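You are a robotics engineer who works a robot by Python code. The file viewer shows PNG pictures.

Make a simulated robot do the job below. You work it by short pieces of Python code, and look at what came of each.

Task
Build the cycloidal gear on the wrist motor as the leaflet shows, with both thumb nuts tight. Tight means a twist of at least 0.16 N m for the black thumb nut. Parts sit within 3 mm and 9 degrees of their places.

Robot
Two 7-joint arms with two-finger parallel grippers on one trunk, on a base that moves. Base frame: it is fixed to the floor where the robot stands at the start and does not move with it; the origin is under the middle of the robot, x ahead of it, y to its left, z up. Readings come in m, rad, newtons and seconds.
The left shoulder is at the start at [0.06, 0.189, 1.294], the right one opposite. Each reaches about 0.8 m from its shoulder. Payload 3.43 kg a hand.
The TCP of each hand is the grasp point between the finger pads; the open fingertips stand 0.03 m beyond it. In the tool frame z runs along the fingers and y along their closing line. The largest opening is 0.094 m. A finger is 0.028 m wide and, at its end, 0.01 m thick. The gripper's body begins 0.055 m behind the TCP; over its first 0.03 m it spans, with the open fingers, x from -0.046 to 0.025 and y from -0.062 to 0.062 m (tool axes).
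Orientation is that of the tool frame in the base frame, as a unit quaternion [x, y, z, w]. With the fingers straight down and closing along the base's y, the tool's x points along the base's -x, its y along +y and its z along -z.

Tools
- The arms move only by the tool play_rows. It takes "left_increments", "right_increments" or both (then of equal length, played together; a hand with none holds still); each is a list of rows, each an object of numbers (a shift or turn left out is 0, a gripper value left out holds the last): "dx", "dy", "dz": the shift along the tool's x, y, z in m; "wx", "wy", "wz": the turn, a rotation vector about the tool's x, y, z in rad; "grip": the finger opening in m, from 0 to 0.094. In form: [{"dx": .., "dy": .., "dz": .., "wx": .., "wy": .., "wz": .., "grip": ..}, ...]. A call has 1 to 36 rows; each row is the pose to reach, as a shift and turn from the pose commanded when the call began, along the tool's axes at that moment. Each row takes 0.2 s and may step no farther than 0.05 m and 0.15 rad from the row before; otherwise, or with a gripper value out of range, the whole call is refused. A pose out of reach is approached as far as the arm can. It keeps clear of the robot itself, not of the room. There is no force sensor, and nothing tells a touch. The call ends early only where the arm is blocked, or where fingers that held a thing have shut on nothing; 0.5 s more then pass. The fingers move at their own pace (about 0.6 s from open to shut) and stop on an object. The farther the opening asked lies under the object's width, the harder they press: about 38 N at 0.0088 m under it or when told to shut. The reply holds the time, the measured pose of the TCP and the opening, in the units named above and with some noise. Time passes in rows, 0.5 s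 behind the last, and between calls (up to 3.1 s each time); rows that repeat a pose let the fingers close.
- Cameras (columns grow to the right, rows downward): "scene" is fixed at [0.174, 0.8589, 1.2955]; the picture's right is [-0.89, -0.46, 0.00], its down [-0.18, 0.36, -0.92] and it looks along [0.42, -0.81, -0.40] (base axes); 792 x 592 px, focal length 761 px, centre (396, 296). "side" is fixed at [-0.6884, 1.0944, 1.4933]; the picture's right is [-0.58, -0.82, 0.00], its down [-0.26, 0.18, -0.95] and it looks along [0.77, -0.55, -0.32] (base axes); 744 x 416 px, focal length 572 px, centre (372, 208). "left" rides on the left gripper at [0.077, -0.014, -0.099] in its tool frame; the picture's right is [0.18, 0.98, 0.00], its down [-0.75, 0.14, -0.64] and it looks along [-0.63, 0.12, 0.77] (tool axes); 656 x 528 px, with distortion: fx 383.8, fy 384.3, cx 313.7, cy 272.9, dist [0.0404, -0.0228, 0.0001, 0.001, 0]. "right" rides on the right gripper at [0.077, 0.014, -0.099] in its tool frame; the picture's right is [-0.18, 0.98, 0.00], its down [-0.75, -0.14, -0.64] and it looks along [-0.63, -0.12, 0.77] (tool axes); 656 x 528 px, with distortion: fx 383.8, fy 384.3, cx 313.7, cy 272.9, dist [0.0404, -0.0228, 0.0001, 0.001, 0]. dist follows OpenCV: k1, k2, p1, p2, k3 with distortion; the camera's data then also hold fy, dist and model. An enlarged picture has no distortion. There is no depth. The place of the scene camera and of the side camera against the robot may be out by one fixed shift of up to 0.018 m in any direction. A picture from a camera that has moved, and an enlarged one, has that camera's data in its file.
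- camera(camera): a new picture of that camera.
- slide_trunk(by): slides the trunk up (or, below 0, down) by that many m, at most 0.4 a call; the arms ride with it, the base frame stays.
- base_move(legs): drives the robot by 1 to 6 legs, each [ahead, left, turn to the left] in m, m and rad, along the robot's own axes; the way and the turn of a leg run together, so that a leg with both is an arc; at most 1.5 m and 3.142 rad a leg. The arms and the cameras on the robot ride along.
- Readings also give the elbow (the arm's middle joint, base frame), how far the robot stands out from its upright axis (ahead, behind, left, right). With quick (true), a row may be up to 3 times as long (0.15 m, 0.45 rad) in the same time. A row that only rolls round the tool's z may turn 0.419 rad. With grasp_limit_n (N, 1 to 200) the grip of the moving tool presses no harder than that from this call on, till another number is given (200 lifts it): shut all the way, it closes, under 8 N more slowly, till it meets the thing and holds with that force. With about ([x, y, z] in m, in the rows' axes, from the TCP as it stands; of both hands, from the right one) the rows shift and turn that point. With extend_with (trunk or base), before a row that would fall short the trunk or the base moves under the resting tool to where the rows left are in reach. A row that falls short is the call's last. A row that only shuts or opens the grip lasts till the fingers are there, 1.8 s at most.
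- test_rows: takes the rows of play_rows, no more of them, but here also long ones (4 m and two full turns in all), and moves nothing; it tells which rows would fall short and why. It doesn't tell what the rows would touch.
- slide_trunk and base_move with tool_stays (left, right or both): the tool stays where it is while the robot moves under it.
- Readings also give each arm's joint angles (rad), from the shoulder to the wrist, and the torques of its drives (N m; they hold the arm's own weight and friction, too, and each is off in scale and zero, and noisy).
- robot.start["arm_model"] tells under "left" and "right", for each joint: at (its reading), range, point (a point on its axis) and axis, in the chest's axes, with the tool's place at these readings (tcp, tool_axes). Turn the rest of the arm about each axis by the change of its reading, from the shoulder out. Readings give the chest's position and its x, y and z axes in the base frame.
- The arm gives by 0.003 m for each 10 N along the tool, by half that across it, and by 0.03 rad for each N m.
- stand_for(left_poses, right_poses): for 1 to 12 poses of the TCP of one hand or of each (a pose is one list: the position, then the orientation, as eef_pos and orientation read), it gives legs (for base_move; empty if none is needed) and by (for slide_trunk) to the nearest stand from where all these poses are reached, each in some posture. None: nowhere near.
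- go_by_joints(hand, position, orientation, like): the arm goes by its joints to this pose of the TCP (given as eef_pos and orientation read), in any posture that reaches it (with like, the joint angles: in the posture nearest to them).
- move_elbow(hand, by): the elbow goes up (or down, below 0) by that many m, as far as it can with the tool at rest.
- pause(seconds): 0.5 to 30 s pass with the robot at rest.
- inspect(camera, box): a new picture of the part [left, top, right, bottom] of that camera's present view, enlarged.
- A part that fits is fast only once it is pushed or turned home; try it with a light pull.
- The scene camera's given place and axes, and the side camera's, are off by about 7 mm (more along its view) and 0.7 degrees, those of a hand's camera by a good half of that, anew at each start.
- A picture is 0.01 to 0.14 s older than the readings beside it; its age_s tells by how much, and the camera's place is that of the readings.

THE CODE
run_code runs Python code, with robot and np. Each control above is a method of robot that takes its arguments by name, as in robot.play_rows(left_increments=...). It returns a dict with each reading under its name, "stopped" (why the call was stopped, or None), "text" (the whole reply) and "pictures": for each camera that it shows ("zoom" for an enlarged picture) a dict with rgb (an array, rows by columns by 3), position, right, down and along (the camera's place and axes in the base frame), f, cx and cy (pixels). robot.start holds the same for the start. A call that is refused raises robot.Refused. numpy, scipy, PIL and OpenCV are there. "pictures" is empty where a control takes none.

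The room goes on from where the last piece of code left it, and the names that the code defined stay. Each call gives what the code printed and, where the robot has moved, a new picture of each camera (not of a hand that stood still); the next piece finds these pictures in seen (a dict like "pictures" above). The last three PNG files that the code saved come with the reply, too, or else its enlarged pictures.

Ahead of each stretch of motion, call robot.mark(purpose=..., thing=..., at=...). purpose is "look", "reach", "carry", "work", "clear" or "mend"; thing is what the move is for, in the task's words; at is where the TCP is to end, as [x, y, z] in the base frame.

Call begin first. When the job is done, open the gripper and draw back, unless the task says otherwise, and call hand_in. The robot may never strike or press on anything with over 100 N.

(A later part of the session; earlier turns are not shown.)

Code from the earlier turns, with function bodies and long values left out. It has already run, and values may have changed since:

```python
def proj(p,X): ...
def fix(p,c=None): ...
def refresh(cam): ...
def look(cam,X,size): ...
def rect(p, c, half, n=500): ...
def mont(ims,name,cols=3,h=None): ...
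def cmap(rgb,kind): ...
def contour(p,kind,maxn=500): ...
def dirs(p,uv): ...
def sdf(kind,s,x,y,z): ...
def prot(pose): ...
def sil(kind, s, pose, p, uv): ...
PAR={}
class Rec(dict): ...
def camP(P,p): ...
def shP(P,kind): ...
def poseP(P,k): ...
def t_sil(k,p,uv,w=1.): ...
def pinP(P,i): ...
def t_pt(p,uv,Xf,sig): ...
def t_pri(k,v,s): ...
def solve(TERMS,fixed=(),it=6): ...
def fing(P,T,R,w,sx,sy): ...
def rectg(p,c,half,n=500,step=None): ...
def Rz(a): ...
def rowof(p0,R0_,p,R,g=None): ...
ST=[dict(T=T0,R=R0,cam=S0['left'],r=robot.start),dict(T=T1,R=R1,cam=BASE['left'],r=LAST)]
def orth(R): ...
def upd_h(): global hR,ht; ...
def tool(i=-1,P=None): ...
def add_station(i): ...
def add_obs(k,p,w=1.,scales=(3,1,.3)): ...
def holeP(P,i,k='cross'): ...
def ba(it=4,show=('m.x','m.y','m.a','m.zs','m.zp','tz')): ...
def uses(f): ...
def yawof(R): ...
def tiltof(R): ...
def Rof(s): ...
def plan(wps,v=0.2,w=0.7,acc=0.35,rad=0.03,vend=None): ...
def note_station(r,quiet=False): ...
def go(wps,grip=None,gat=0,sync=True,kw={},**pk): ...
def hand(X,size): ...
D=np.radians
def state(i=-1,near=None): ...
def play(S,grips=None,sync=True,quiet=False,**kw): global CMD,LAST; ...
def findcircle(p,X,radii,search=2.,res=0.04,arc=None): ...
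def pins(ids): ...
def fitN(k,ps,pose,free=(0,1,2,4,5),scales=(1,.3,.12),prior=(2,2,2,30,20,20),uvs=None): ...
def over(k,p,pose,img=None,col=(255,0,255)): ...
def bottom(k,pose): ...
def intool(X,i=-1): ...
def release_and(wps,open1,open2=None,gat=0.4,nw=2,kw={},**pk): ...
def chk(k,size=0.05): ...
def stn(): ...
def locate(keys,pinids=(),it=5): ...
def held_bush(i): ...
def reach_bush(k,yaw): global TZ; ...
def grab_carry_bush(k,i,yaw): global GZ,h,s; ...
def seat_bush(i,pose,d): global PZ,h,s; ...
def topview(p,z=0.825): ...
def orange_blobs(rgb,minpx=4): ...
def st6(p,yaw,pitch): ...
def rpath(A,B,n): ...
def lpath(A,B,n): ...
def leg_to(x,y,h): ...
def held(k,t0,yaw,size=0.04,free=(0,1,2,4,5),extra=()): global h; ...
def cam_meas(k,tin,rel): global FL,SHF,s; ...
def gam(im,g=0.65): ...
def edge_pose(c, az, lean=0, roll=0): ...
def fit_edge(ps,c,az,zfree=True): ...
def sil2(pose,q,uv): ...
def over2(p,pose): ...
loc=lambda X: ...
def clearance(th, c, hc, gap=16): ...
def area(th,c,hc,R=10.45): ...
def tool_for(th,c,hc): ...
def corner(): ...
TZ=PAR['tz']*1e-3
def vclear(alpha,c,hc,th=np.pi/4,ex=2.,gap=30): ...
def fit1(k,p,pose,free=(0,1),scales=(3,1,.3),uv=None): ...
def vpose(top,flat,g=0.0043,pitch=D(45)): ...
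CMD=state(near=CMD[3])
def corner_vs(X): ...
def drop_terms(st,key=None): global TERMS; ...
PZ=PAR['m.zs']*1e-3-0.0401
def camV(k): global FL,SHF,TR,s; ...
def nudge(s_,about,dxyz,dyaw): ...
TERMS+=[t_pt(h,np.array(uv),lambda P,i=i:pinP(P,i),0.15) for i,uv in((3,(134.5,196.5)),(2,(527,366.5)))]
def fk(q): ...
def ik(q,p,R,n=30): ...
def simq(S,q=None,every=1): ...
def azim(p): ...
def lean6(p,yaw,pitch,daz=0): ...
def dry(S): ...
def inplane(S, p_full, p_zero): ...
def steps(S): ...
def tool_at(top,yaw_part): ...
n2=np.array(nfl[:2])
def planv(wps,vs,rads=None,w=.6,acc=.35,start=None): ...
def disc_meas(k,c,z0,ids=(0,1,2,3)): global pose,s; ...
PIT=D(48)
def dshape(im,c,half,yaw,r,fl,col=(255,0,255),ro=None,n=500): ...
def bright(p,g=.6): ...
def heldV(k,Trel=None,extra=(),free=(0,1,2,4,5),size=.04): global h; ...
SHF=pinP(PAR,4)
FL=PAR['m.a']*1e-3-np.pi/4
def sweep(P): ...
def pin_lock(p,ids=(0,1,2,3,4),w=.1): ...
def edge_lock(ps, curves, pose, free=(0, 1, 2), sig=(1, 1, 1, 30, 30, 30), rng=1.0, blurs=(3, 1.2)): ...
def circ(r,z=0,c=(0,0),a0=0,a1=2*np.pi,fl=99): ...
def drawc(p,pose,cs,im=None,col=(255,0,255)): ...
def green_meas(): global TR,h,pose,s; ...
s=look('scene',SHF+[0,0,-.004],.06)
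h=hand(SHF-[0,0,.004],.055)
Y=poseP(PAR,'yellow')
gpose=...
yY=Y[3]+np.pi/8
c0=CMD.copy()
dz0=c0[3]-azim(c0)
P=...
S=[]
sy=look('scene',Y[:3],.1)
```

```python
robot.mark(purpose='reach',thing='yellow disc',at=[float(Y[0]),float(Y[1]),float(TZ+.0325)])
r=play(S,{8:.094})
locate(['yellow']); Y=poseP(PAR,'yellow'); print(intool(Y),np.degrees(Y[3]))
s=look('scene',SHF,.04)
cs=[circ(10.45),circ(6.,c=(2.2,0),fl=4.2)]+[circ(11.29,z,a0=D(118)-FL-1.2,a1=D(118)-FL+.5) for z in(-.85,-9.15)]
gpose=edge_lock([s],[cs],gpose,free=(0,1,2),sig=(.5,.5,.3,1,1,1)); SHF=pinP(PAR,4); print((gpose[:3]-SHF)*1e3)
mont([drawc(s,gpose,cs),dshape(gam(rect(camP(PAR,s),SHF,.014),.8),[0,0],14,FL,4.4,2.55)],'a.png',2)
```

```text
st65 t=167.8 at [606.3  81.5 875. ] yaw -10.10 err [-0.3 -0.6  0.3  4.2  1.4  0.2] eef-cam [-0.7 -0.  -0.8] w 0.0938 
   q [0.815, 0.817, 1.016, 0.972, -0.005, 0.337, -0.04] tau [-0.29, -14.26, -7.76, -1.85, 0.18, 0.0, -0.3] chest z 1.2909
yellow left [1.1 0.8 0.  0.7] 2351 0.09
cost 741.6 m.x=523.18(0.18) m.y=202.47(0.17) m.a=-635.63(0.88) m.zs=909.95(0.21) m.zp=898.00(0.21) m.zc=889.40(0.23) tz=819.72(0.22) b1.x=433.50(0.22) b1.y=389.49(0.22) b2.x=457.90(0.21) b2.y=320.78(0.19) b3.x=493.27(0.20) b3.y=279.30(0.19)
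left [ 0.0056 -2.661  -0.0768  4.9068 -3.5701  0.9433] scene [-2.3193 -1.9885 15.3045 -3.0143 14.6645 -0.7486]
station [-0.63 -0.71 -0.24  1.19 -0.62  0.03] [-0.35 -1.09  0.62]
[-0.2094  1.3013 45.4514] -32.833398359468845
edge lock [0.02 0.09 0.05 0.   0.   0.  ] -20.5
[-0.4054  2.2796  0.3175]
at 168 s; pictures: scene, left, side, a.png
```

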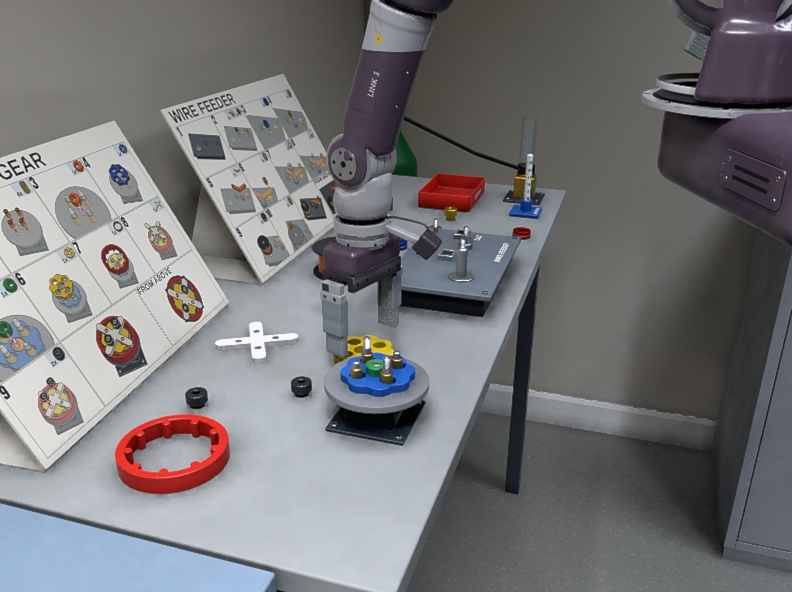

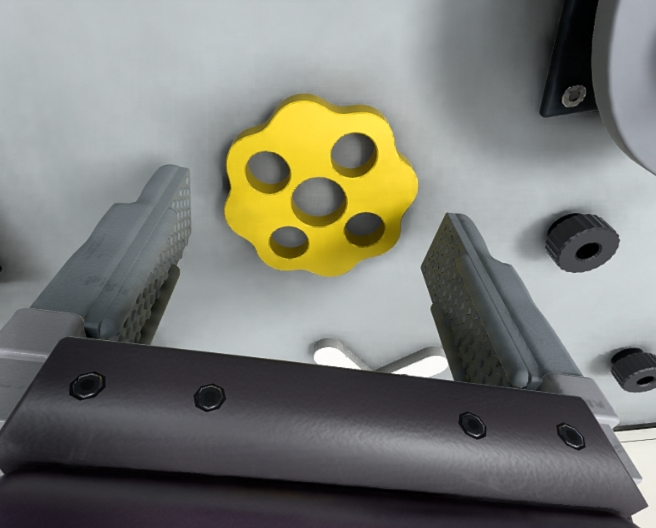

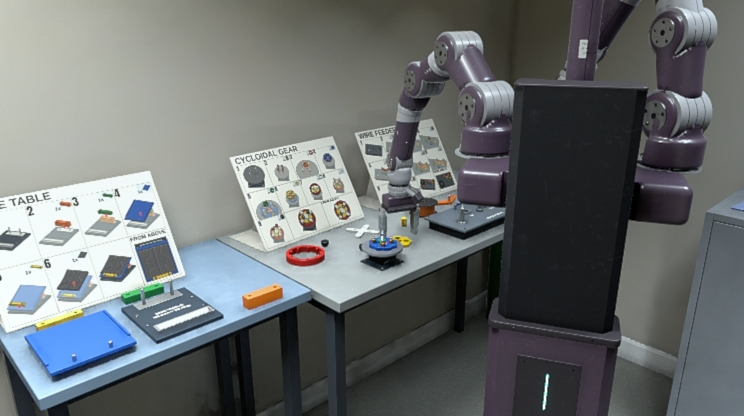

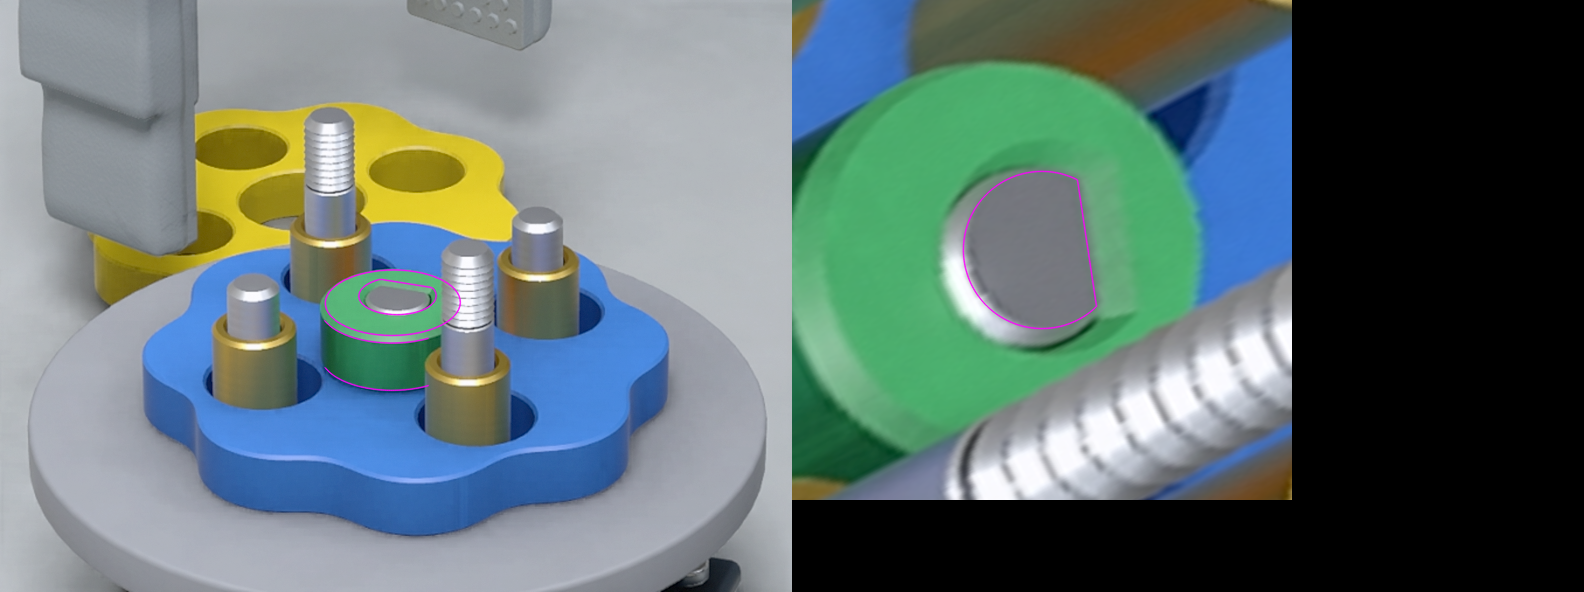

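```python
p_,R_=tool(-1,PAR); g=CMD.copy(); g[:2]+=.8*(Y[:2]-p_[:2]); g[2]+=TZ+.0328-p_[2]; g[3]+=Y[3]+np.pi/8-yawof(R_)
S=list(planv([g],[.12]))+[g]; r=play(S,{len(S)-1:0.0},grasp_limit_n=20)
pose=held('yellow',[0,0,22.3],-np.pi/8,size=.1,free=(0,1,2,3,4,5)); p_,R_=tool(-1,PAR); print(np.degrees(pose[3]-yawof(R_)))
TD=R_.T@(pose[:3]-p_); RELY=pose[3]-yawof(R_); MA=PAR['m.a']*1e-3; PZ=PAR['m.zs']*1e-3-.0401
fin=tool_at(np.r_[SHF[:2]-.0022*n2,PZ+.0202],MA); pre=fin+[0,0,.014,0,0,0]
a=CMD.copy(); a[2]=.965; b=pre.copy(); b[2]=.965
S=planv([a,b,pre],[.18,.18,.05],[.03,.016]); dry(S); print(fin)
mont([over('yellow',h,pose)],'a.png',1)
```

```text
st66 t=169.6 at [606.8  81.8 853.1] yaw -10.59 err [-0.1 -1.1  1.3 -1.7  6.1 -1.2] eef-cam [-0.4 -0.4 -0.4] w 0.0773 
   q [0.815, 0.906, 0.997, 0.916, -0.019, 0.321, -0.035] tau [-0.89, -13.8, -7.21, -1.64, 0.02, -0.01, -0.25] chest z 1.2909
fit yellow [(2069, 2458)]
held [-0.0297  0.0148 22.3734] tilt [ 0.0037 -0.0077]
-22.36003590226793
every row is in reach
[ 0.5228  0.2046  0.9124 -0.2454  0.      0.    ]
at 170 s; pictures: scene, left, side, a.png
```

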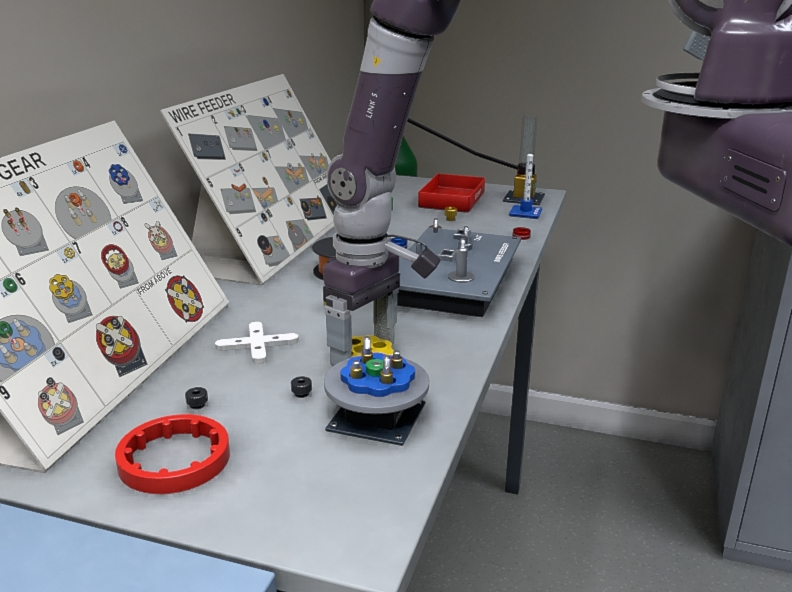

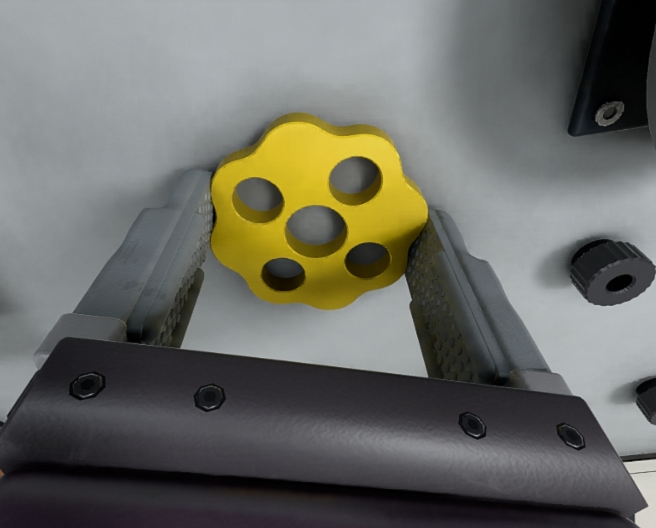

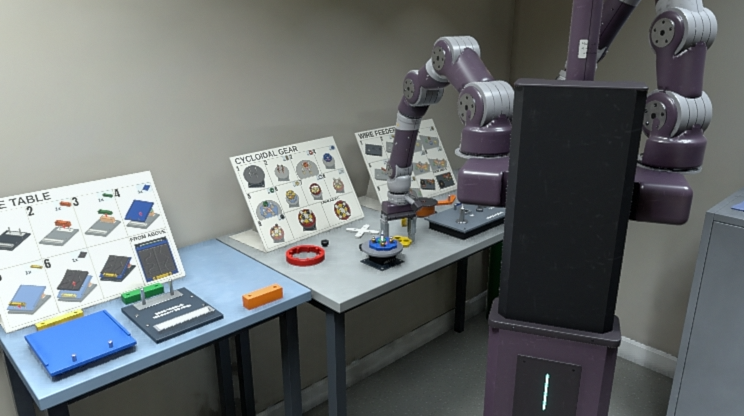

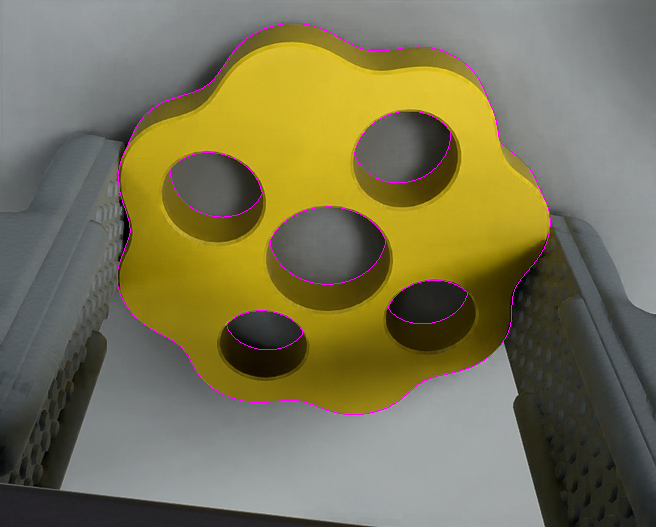

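```python
robot.mark(purpose='carry',thing='yellow disc',at=[float(x) for x in fin[:3]])
r=play(S)
dd,dy,dz=disc_meas('yellow',-.0022,PZ+.010,(0,2))
```

```text
st67 t=172.4 at [522.  205.  926.5] yaw -14.29 err [-0.8  0.3  0.  -3.9 -2.4  3.9] eef-cam [-0.1  0.2  0.4] w 0.0772 
   q [1.194, 0.431, 1.189, 1.346, 0.01, 0.18, -0.506] tau [-0.67, -11.47, -7.29, -0.87, 0.01, -0.02, -0.23] chest z 1.2895
pin 0 [ 3.3  -0.24 -0.2   2.95]
pin 2 [ 3.81 -0.1  -0.38  2.95]
cost 742.1 
left [ 0.0005 -2.6783 -0.0796  4.8791 -3.5781  0.9618] scene [-2.3054 -1.9782 15.338  -3.0201 14.6678 -0.7455]
fit yellow [(1833, 3085), (780, 1530)]
held [ 0.0407  0.0373 22.2581] tilt [-0.0053 -0.0002]
cam centre - disc [ 1.0434 -0.4056] yaw err 0.1851007346355025 bottom above seat 14.103339890922385
at 172 s; pictures: scene, left, side, a.png, b.png
```

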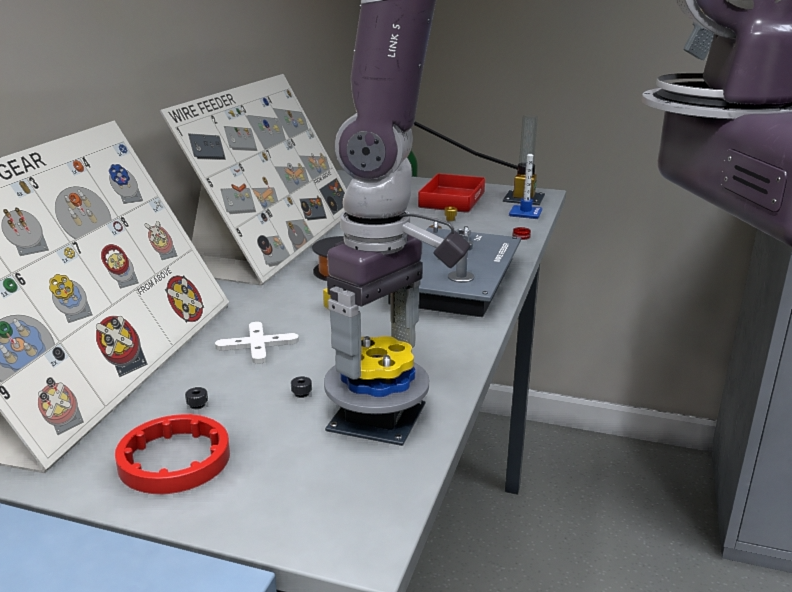

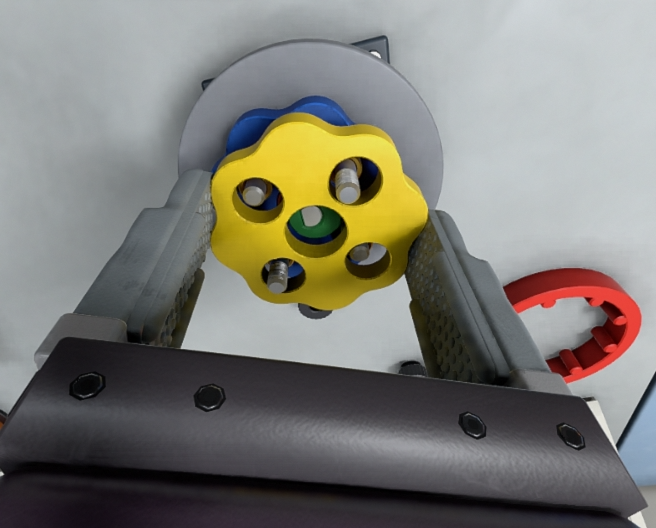

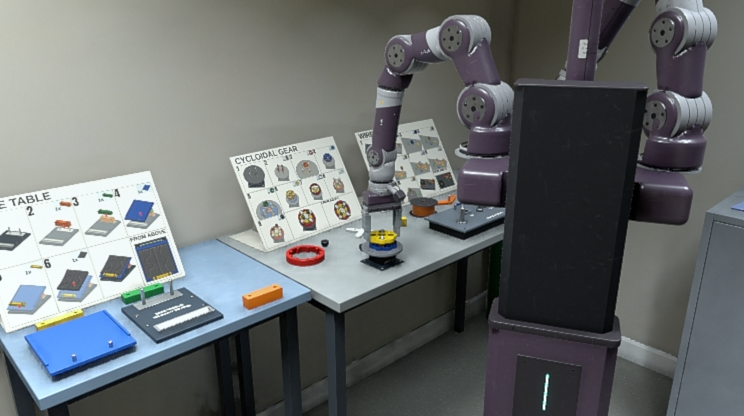

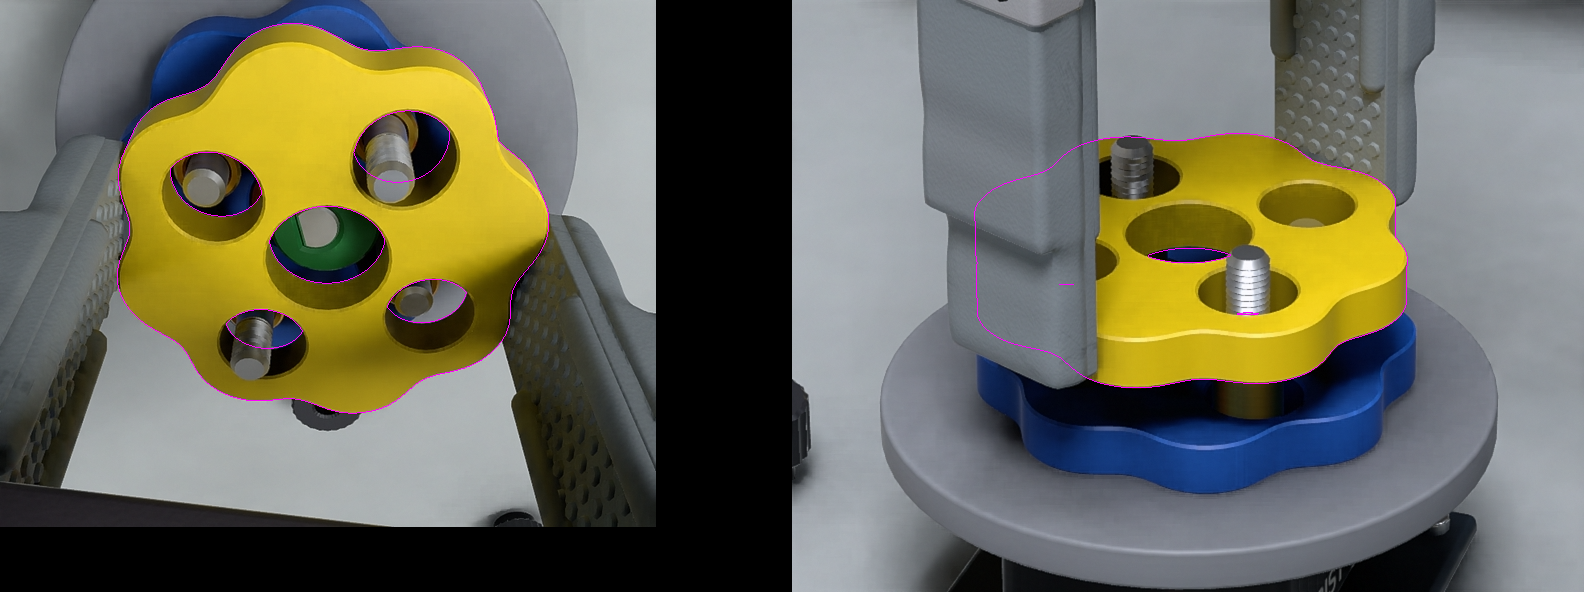

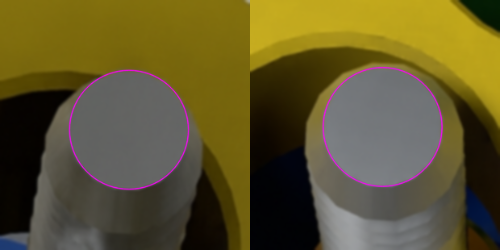

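```python
c0=CMD.copy(); o=np.array([.001,-.0006,0,.003,0,0]); z=np.array([0,0,.001,0,0,0])
r=play([c0+.7*o-.5*z,c0+o-1.5*z,c0+o-3*z,c0+o-5*z,c0+o-7*z],sync=False)
dd,dy,dz=disc_meas('yellow',-.0022,PZ+.010)
```

```text
st68 t=173.6 at [523.8 203.3 921.5] yaw -13.92 err [ 0.2 -0.8  2.1  0.4  0.1  1.8] eef-cam [-0.6 -0.1 -0.4] w 0.0772 
   q [1.189, 0.456, 1.185, 1.326, -0.005, 0.176, -0.48] tau [-0.99, -9.34, -6.83, -1.3, 0.2, -0.09, -0.33] chest z 1.2904
pin 0 [ 3.22  0.12 -1.04  3.  ]
pin 1 [ 3.34  0.08 -1.08  3.  ]
pin 2 [ 4.09  0.12 -1.04  2.95]
pin 3 [ 3.56  0.12 -1.04  3.  ]
cost 745.1 
left [-0.0044 -2.6981 -0.0808  4.8915 -3.5615  0.9716] scene [-2.2925 -1.9704 15.393  -3.0196 14.682  -0.7473]
fit yellow [(1737, 2951), (842, 1511)]
held [ 0.0114  0.0462 22.3474] tilt [-0.0013 -0.0042]
cam centre - disc [-1.3419  0.0943] yaw err -0.1868408945911225 bottom above seat 9.594842451947304
at 174 s; pictures: scene, left, side, a.png, b.png
```

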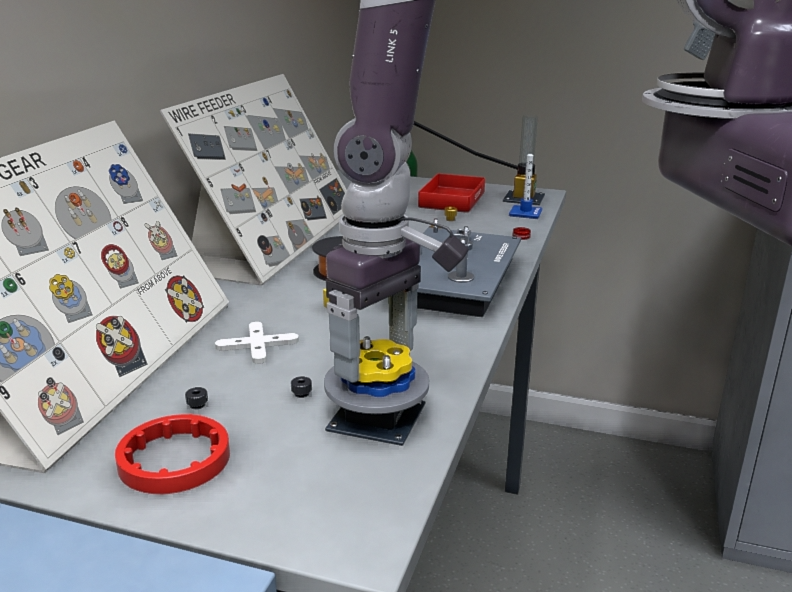

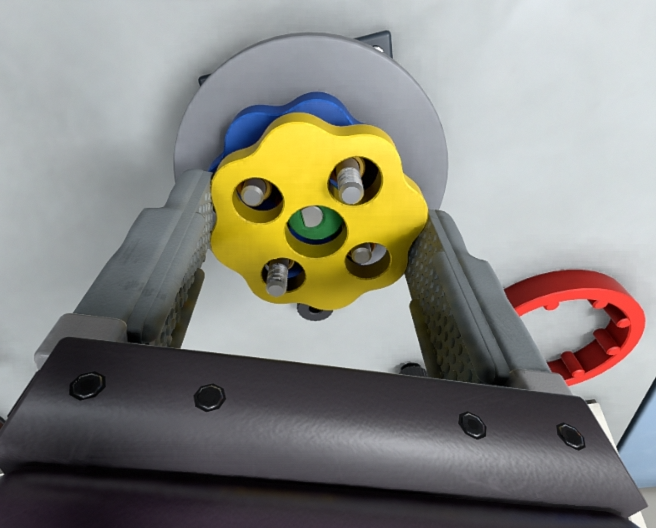

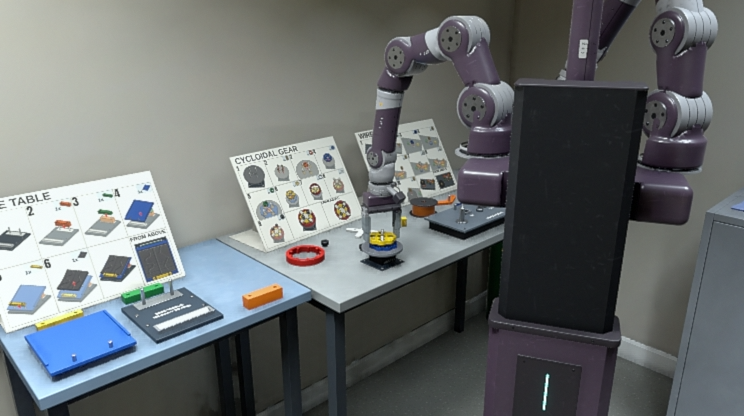

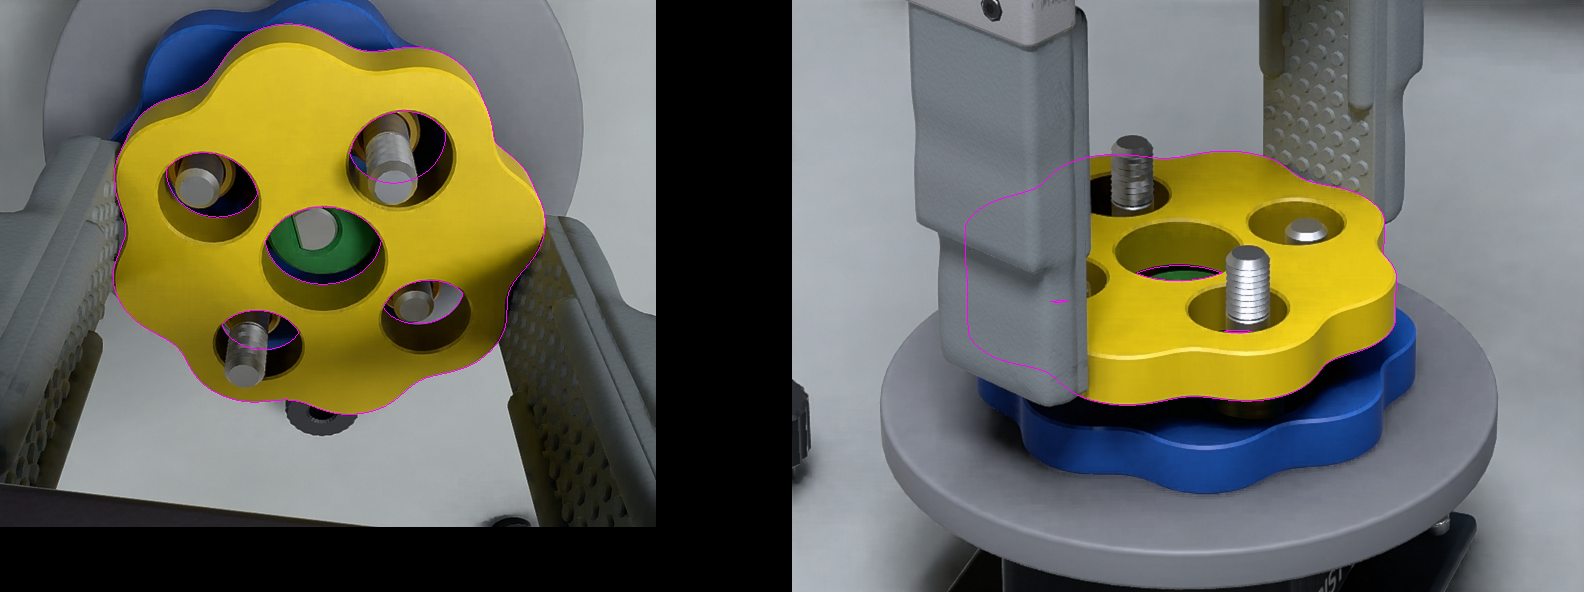

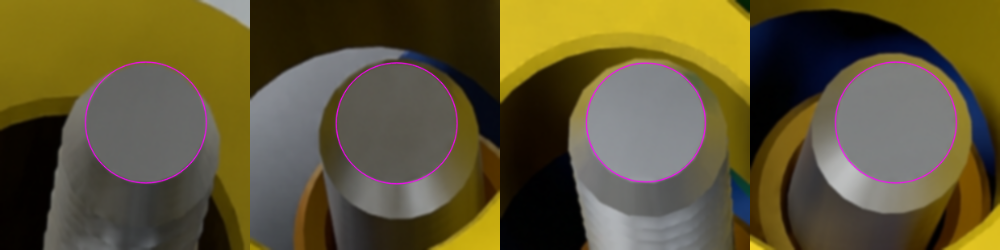

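```python
c0=CMD.copy(); o=np.array([-.0013,.0001,0,-.002,0,0])
r=play([c0+.4*o+1.8*z,c0+.9*o+2*z,c0+o+1*z,c0+o-1*z],sync=False)
dd,dy,dz=disc_meas('yellow',-.0022,PZ+.010)
```

```text
st69 t=174.6 at [523.  204.1 921.9] yaw -13.88 err [ 0.7 -0.1  3.5  3.1  0.   2.2] eef-cam [-0.1  0.4  0.6] w 0.0772 
   q [1.19, 0.438, 1.222, 1.295, 0.0, 0.188, -0.487] tau [-1.11, -7.78, -5.29, -0.89, 0.33, -0.3, -0.43] chest z 1.2908
pin 0 [ 3.5  -0.56 -0.58  2.95]
pin 1 [ 3.34 -0.54 -0.76  2.95]
pin 2 [ 3.97 -0.28 -0.8   2.95]
pin 3 [ 3.38 -0.3  -0.6   2.95]
cost 745.6 
left [ 0.004  -2.6946 -0.0974  4.8584 -3.5616  0.9851] scene [-2.287  -1.9813 15.4034 -3.0211 14.6812 -0.7409]
fit yellow [(1690, 2973), (844, 1548)]
held [ 0.0322  0.0611 22.344 ] tilt [-0.0021 -0.0044]
cam centre - disc [-0.1717  0.0452] yaw err -0.1415492423736064 bottom above seat 9.504177265249659
at 175 s; pictures: scene, side, a.png, b.png
```

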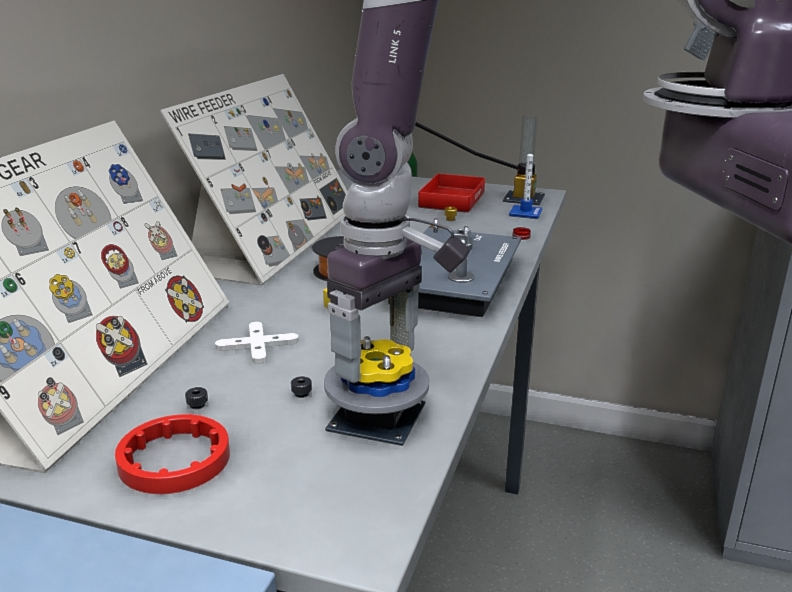

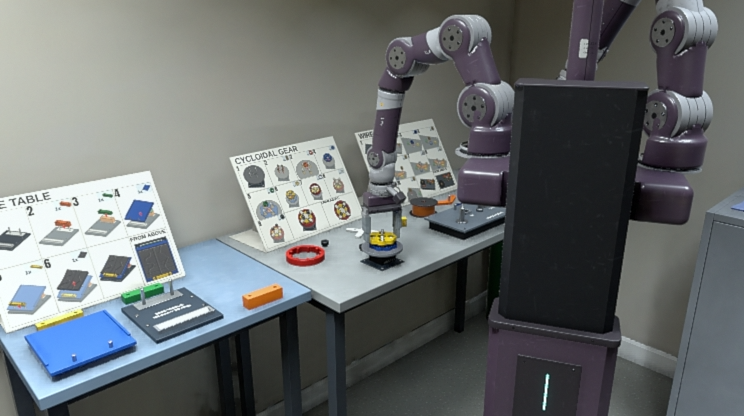

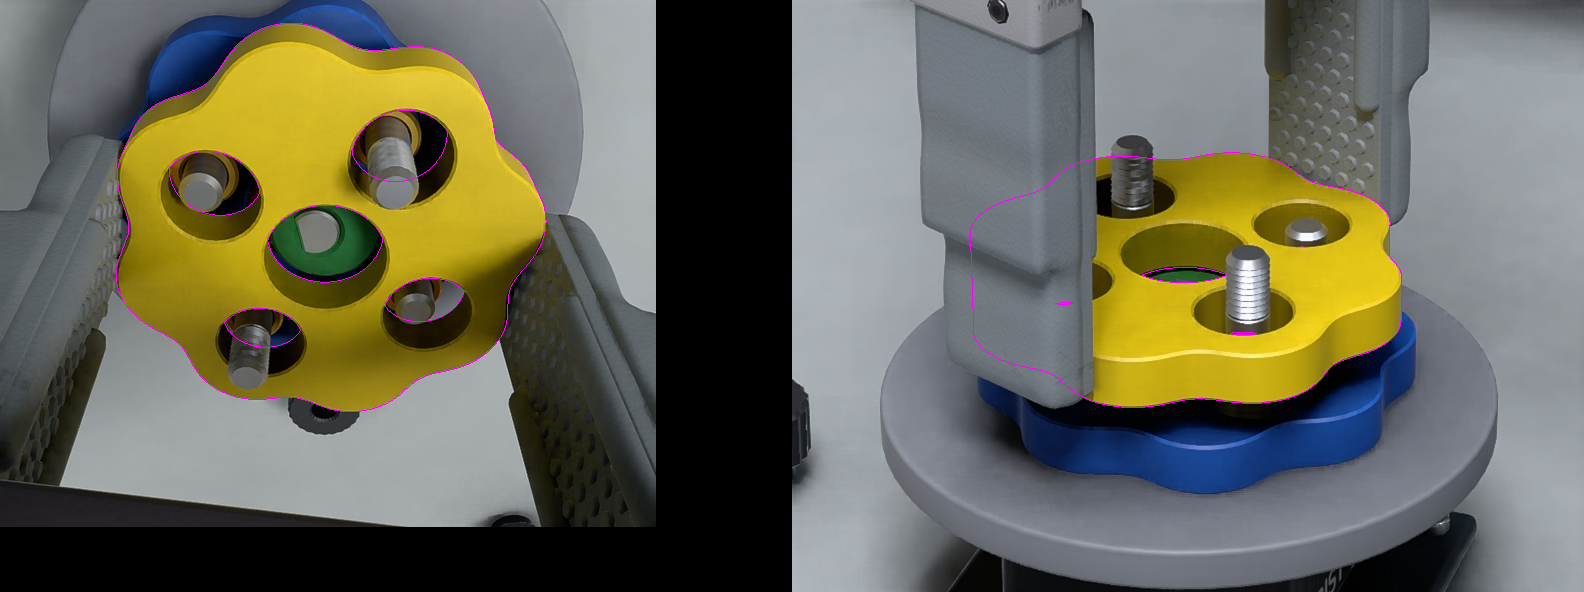

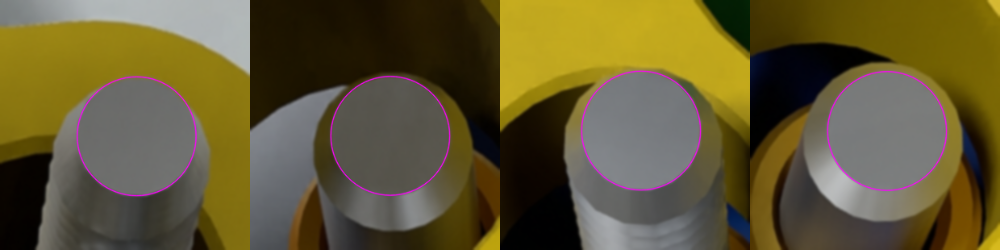

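```python
def hole_look():
    ims=[]; out=[]
    for i in range(4):
        X=np.r_[pinP(PAR,i)[:2],PZ+.0208]; hh=hand(X,.028); ims.append(gam(rect(camP(PAR,hh),X,.011),.5))
        hc=(pose[:2]+.02445*np.array([np.cos(pose[3]+i*np.pi/2),np.sin(pose[3]+i*np.pi/2)])-X[:2])*1e3
        ims[-1]=dshape(dshape(ims[-1],[0,0],11,0,5.85,99),hc,11,0,9,99,(0,255,0))
    X=np.r_[SHF[:2]-.0022*n2,PZ+.02]; hh=hand(X,.035); ims.append(dshape(dshape(gam(rect(camP(PAR,hh),X,.014),.5),[0,0],14,0,10.45,99),(pose[:2]-X[:2])*1e3,14,0,11.7,99,(0,255,0)))
    mont(ims,'a.png',3)
hole_look()
```

```text
at 175 s; pictures: a.png
```

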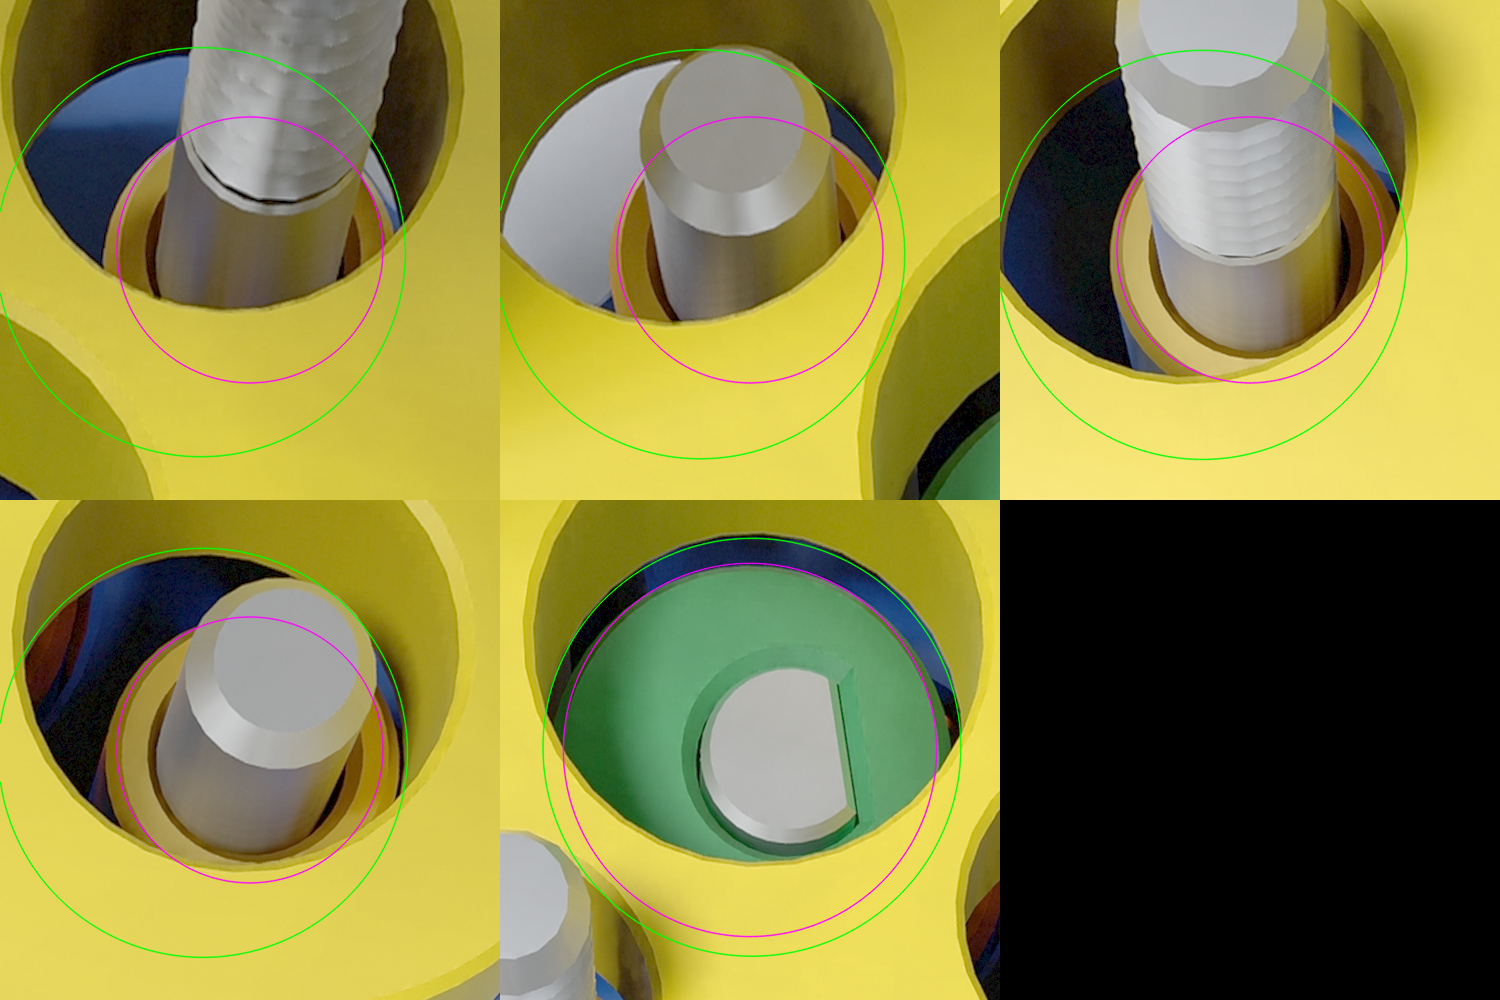

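```python
c0=CMD.copy(); o=np.array([-.0006,-.00015,0,0,0,0])
r=play([c0+.3*o+2.8*z,c0+o+3.3*z,c0+o+2.5*z,c0+o+.3*z],sync=False)
dd,dy,dz=disc_meas('yellow',-.0022,PZ+.010); hole_look()
```

```text
st70 t=175.9 at [521.9 204.4 921.6] yaw -13.86 err [ 0.2  0.3  2.8  3.4 -0.2 -0.1] eef-cam [ 0.6 -0.1  0.9] w 0.0772 
   q [1.189, 0.435, 1.223, 1.3, -0.007, 0.183, -0.478] tau [-1.14, -8.42, -5.39, -0.27, 0.2, 0.18, -0.31] chest z 1.2907
pin 0 [ 1.56 -2.12  0.42  2.65]
pin 1 [ 1.75 -2.12 -0.04  2.75]
pin 2 [ 4.05 -2.1  -0.1   2.95]
pin 3 [ 3.22 -2.04  0.26  2.95]
cost 759.9 
left [ 0.0074 -2.6587 -0.1076  4.8969 -3.5789  0.9939] scene [-2.2473 -1.9828 15.3878 -3.0251 14.659  -0.7584]
fit yellow [(1649, 3098), (839, 1550)]
held [ 0.135  -0.0152 21.9767] tilt [-0.0017 -0.0029]
cam centre - disc [0.2338 0.2207] yaw err -0.07926149575990188 bottom above seat 9.40921457895505
at 176 s; pictures: scene, side, b.png, a.png
```

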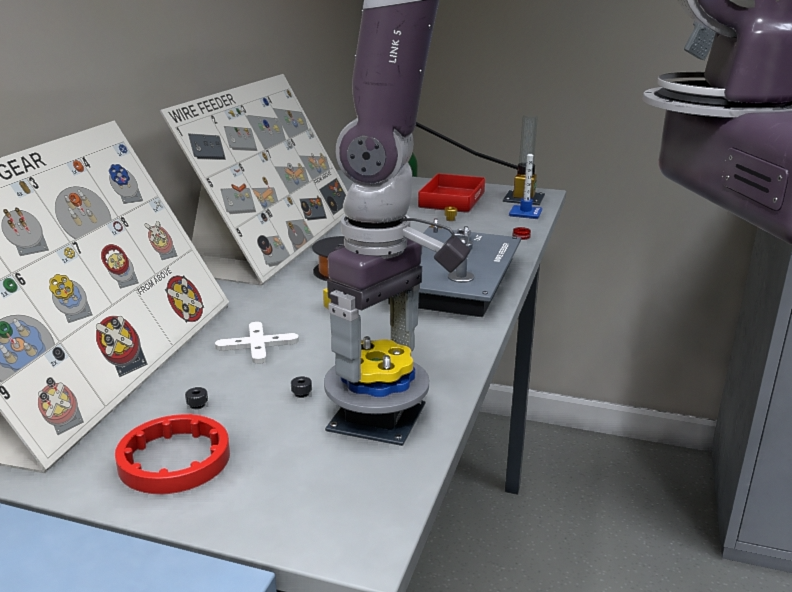

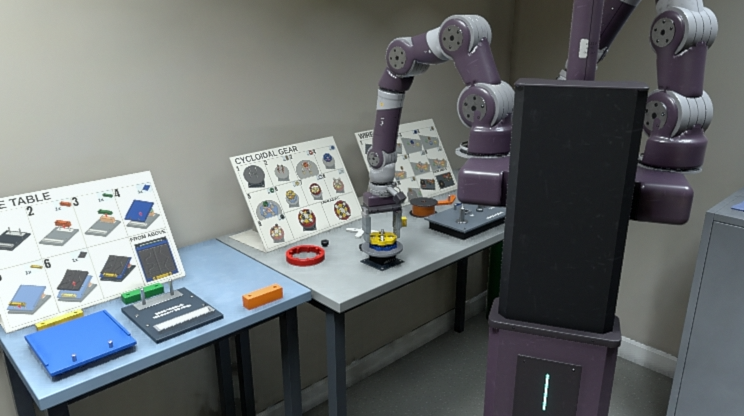

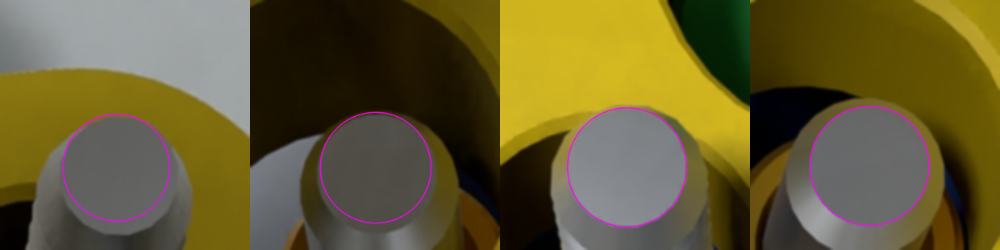

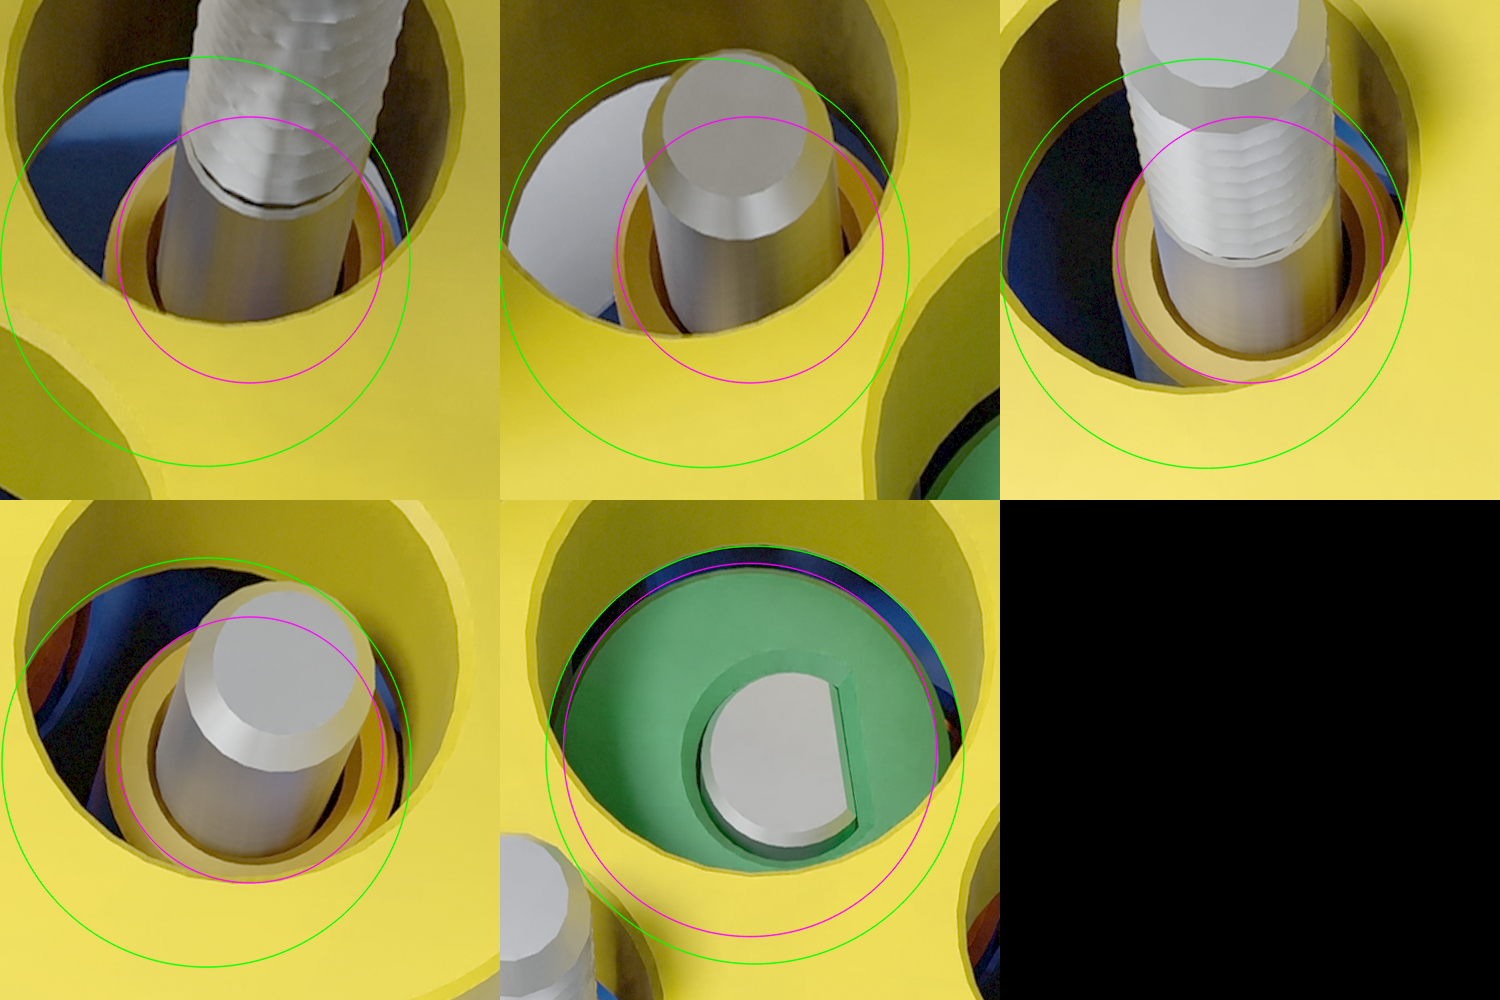

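```python
drop_terms(70,'m.x')
def pins(ids):
    add_station(len(ST)-1); X=pinP(PAR,4)+[0,0,.012]; hh=hand(X,.075); n0=len(TERMS); pin_lock(hh,tuple(ids),w=.3); del TERMS[n0:]
    vs=[]
    for i in ids:
        X=pinP(PAR,i); p=hand(X,0.025)
        Xf,b_,v=findcircle(p,X,np.arange(2.8,3.15,.1)); print('pin',i,np.round(b_,2),end='; '); vs.append(v)
        if np.hypot(b_[1],b_[2])<1.9: TERMS.append(t_pt(p,proj(camP(PAR,p),Xf)[0],lambda P,i=i:pinP(P,i),0.1))
    return np.hstack(vs)
c0=CMD.copy(); o=np.array([-.0004,.0004,0,0,0,0])
r=play([c0+.3*o+3*z,c0+o+3.4*z,c0+o+2.4*z,c0+o+1.4*z,c0+o+.2*z],sync=False)
dd,dy,dz=disc_meas('yellow',-.0022,PZ+.010); hole_look()
```

```text
st71 t=177.2 at [521.2 204.  919.4] yaw -13.92 err [-0.1 -0.5  0.5  2.5  0.4 -2.8] eef-cam [-0.2 -0.2 -0. ] w 0.0772 
   q [1.192, 0.436, 1.23, 1.302, 0.005, 0.169, -0.494] tau [-0.55, -9.54, -5.93, -0.09, 0.02, 0.64, -0.23] chest z 1.2914
pin lock [-0.02  0.12 -0.13] -17.0
cost 744.7 
left [-0.0008 -2.6724 -0.1072  4.8489 -3.5786  0.9971] scene [-2.2959 -2.0116 15.3932 -3.0299 14.6934 -0.7335]
pin 0 [ 3.85 -0.02  0.    3.  ]; pin 1 [ 2.97 -0.04  0.02  3.  ]; pin 2 [3.89 0.   0.02 3.  ]; pin 3 [ 3.25 -0.04 -0.02  3.  ]; cost 744.7 
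left [-0.0011 -2.6747 -0.1084  4.8323 -3.5794  0.9901] scene [-2.2982 -2.0095 15.4019 -3.0244 14.6967 -0.7368]
fit yellow [(1505, 3208), (738, 1585)]
held [-0.0197  0.0559 22.3966] tilt [-0.0019 -0.0067]
cam centre - disc [1.3391 0.2833] yaw err -0.15754912251784103 bottom above seat 6.858015501508663
at 177 s; pictures: scene, side, b.png, a.png
```

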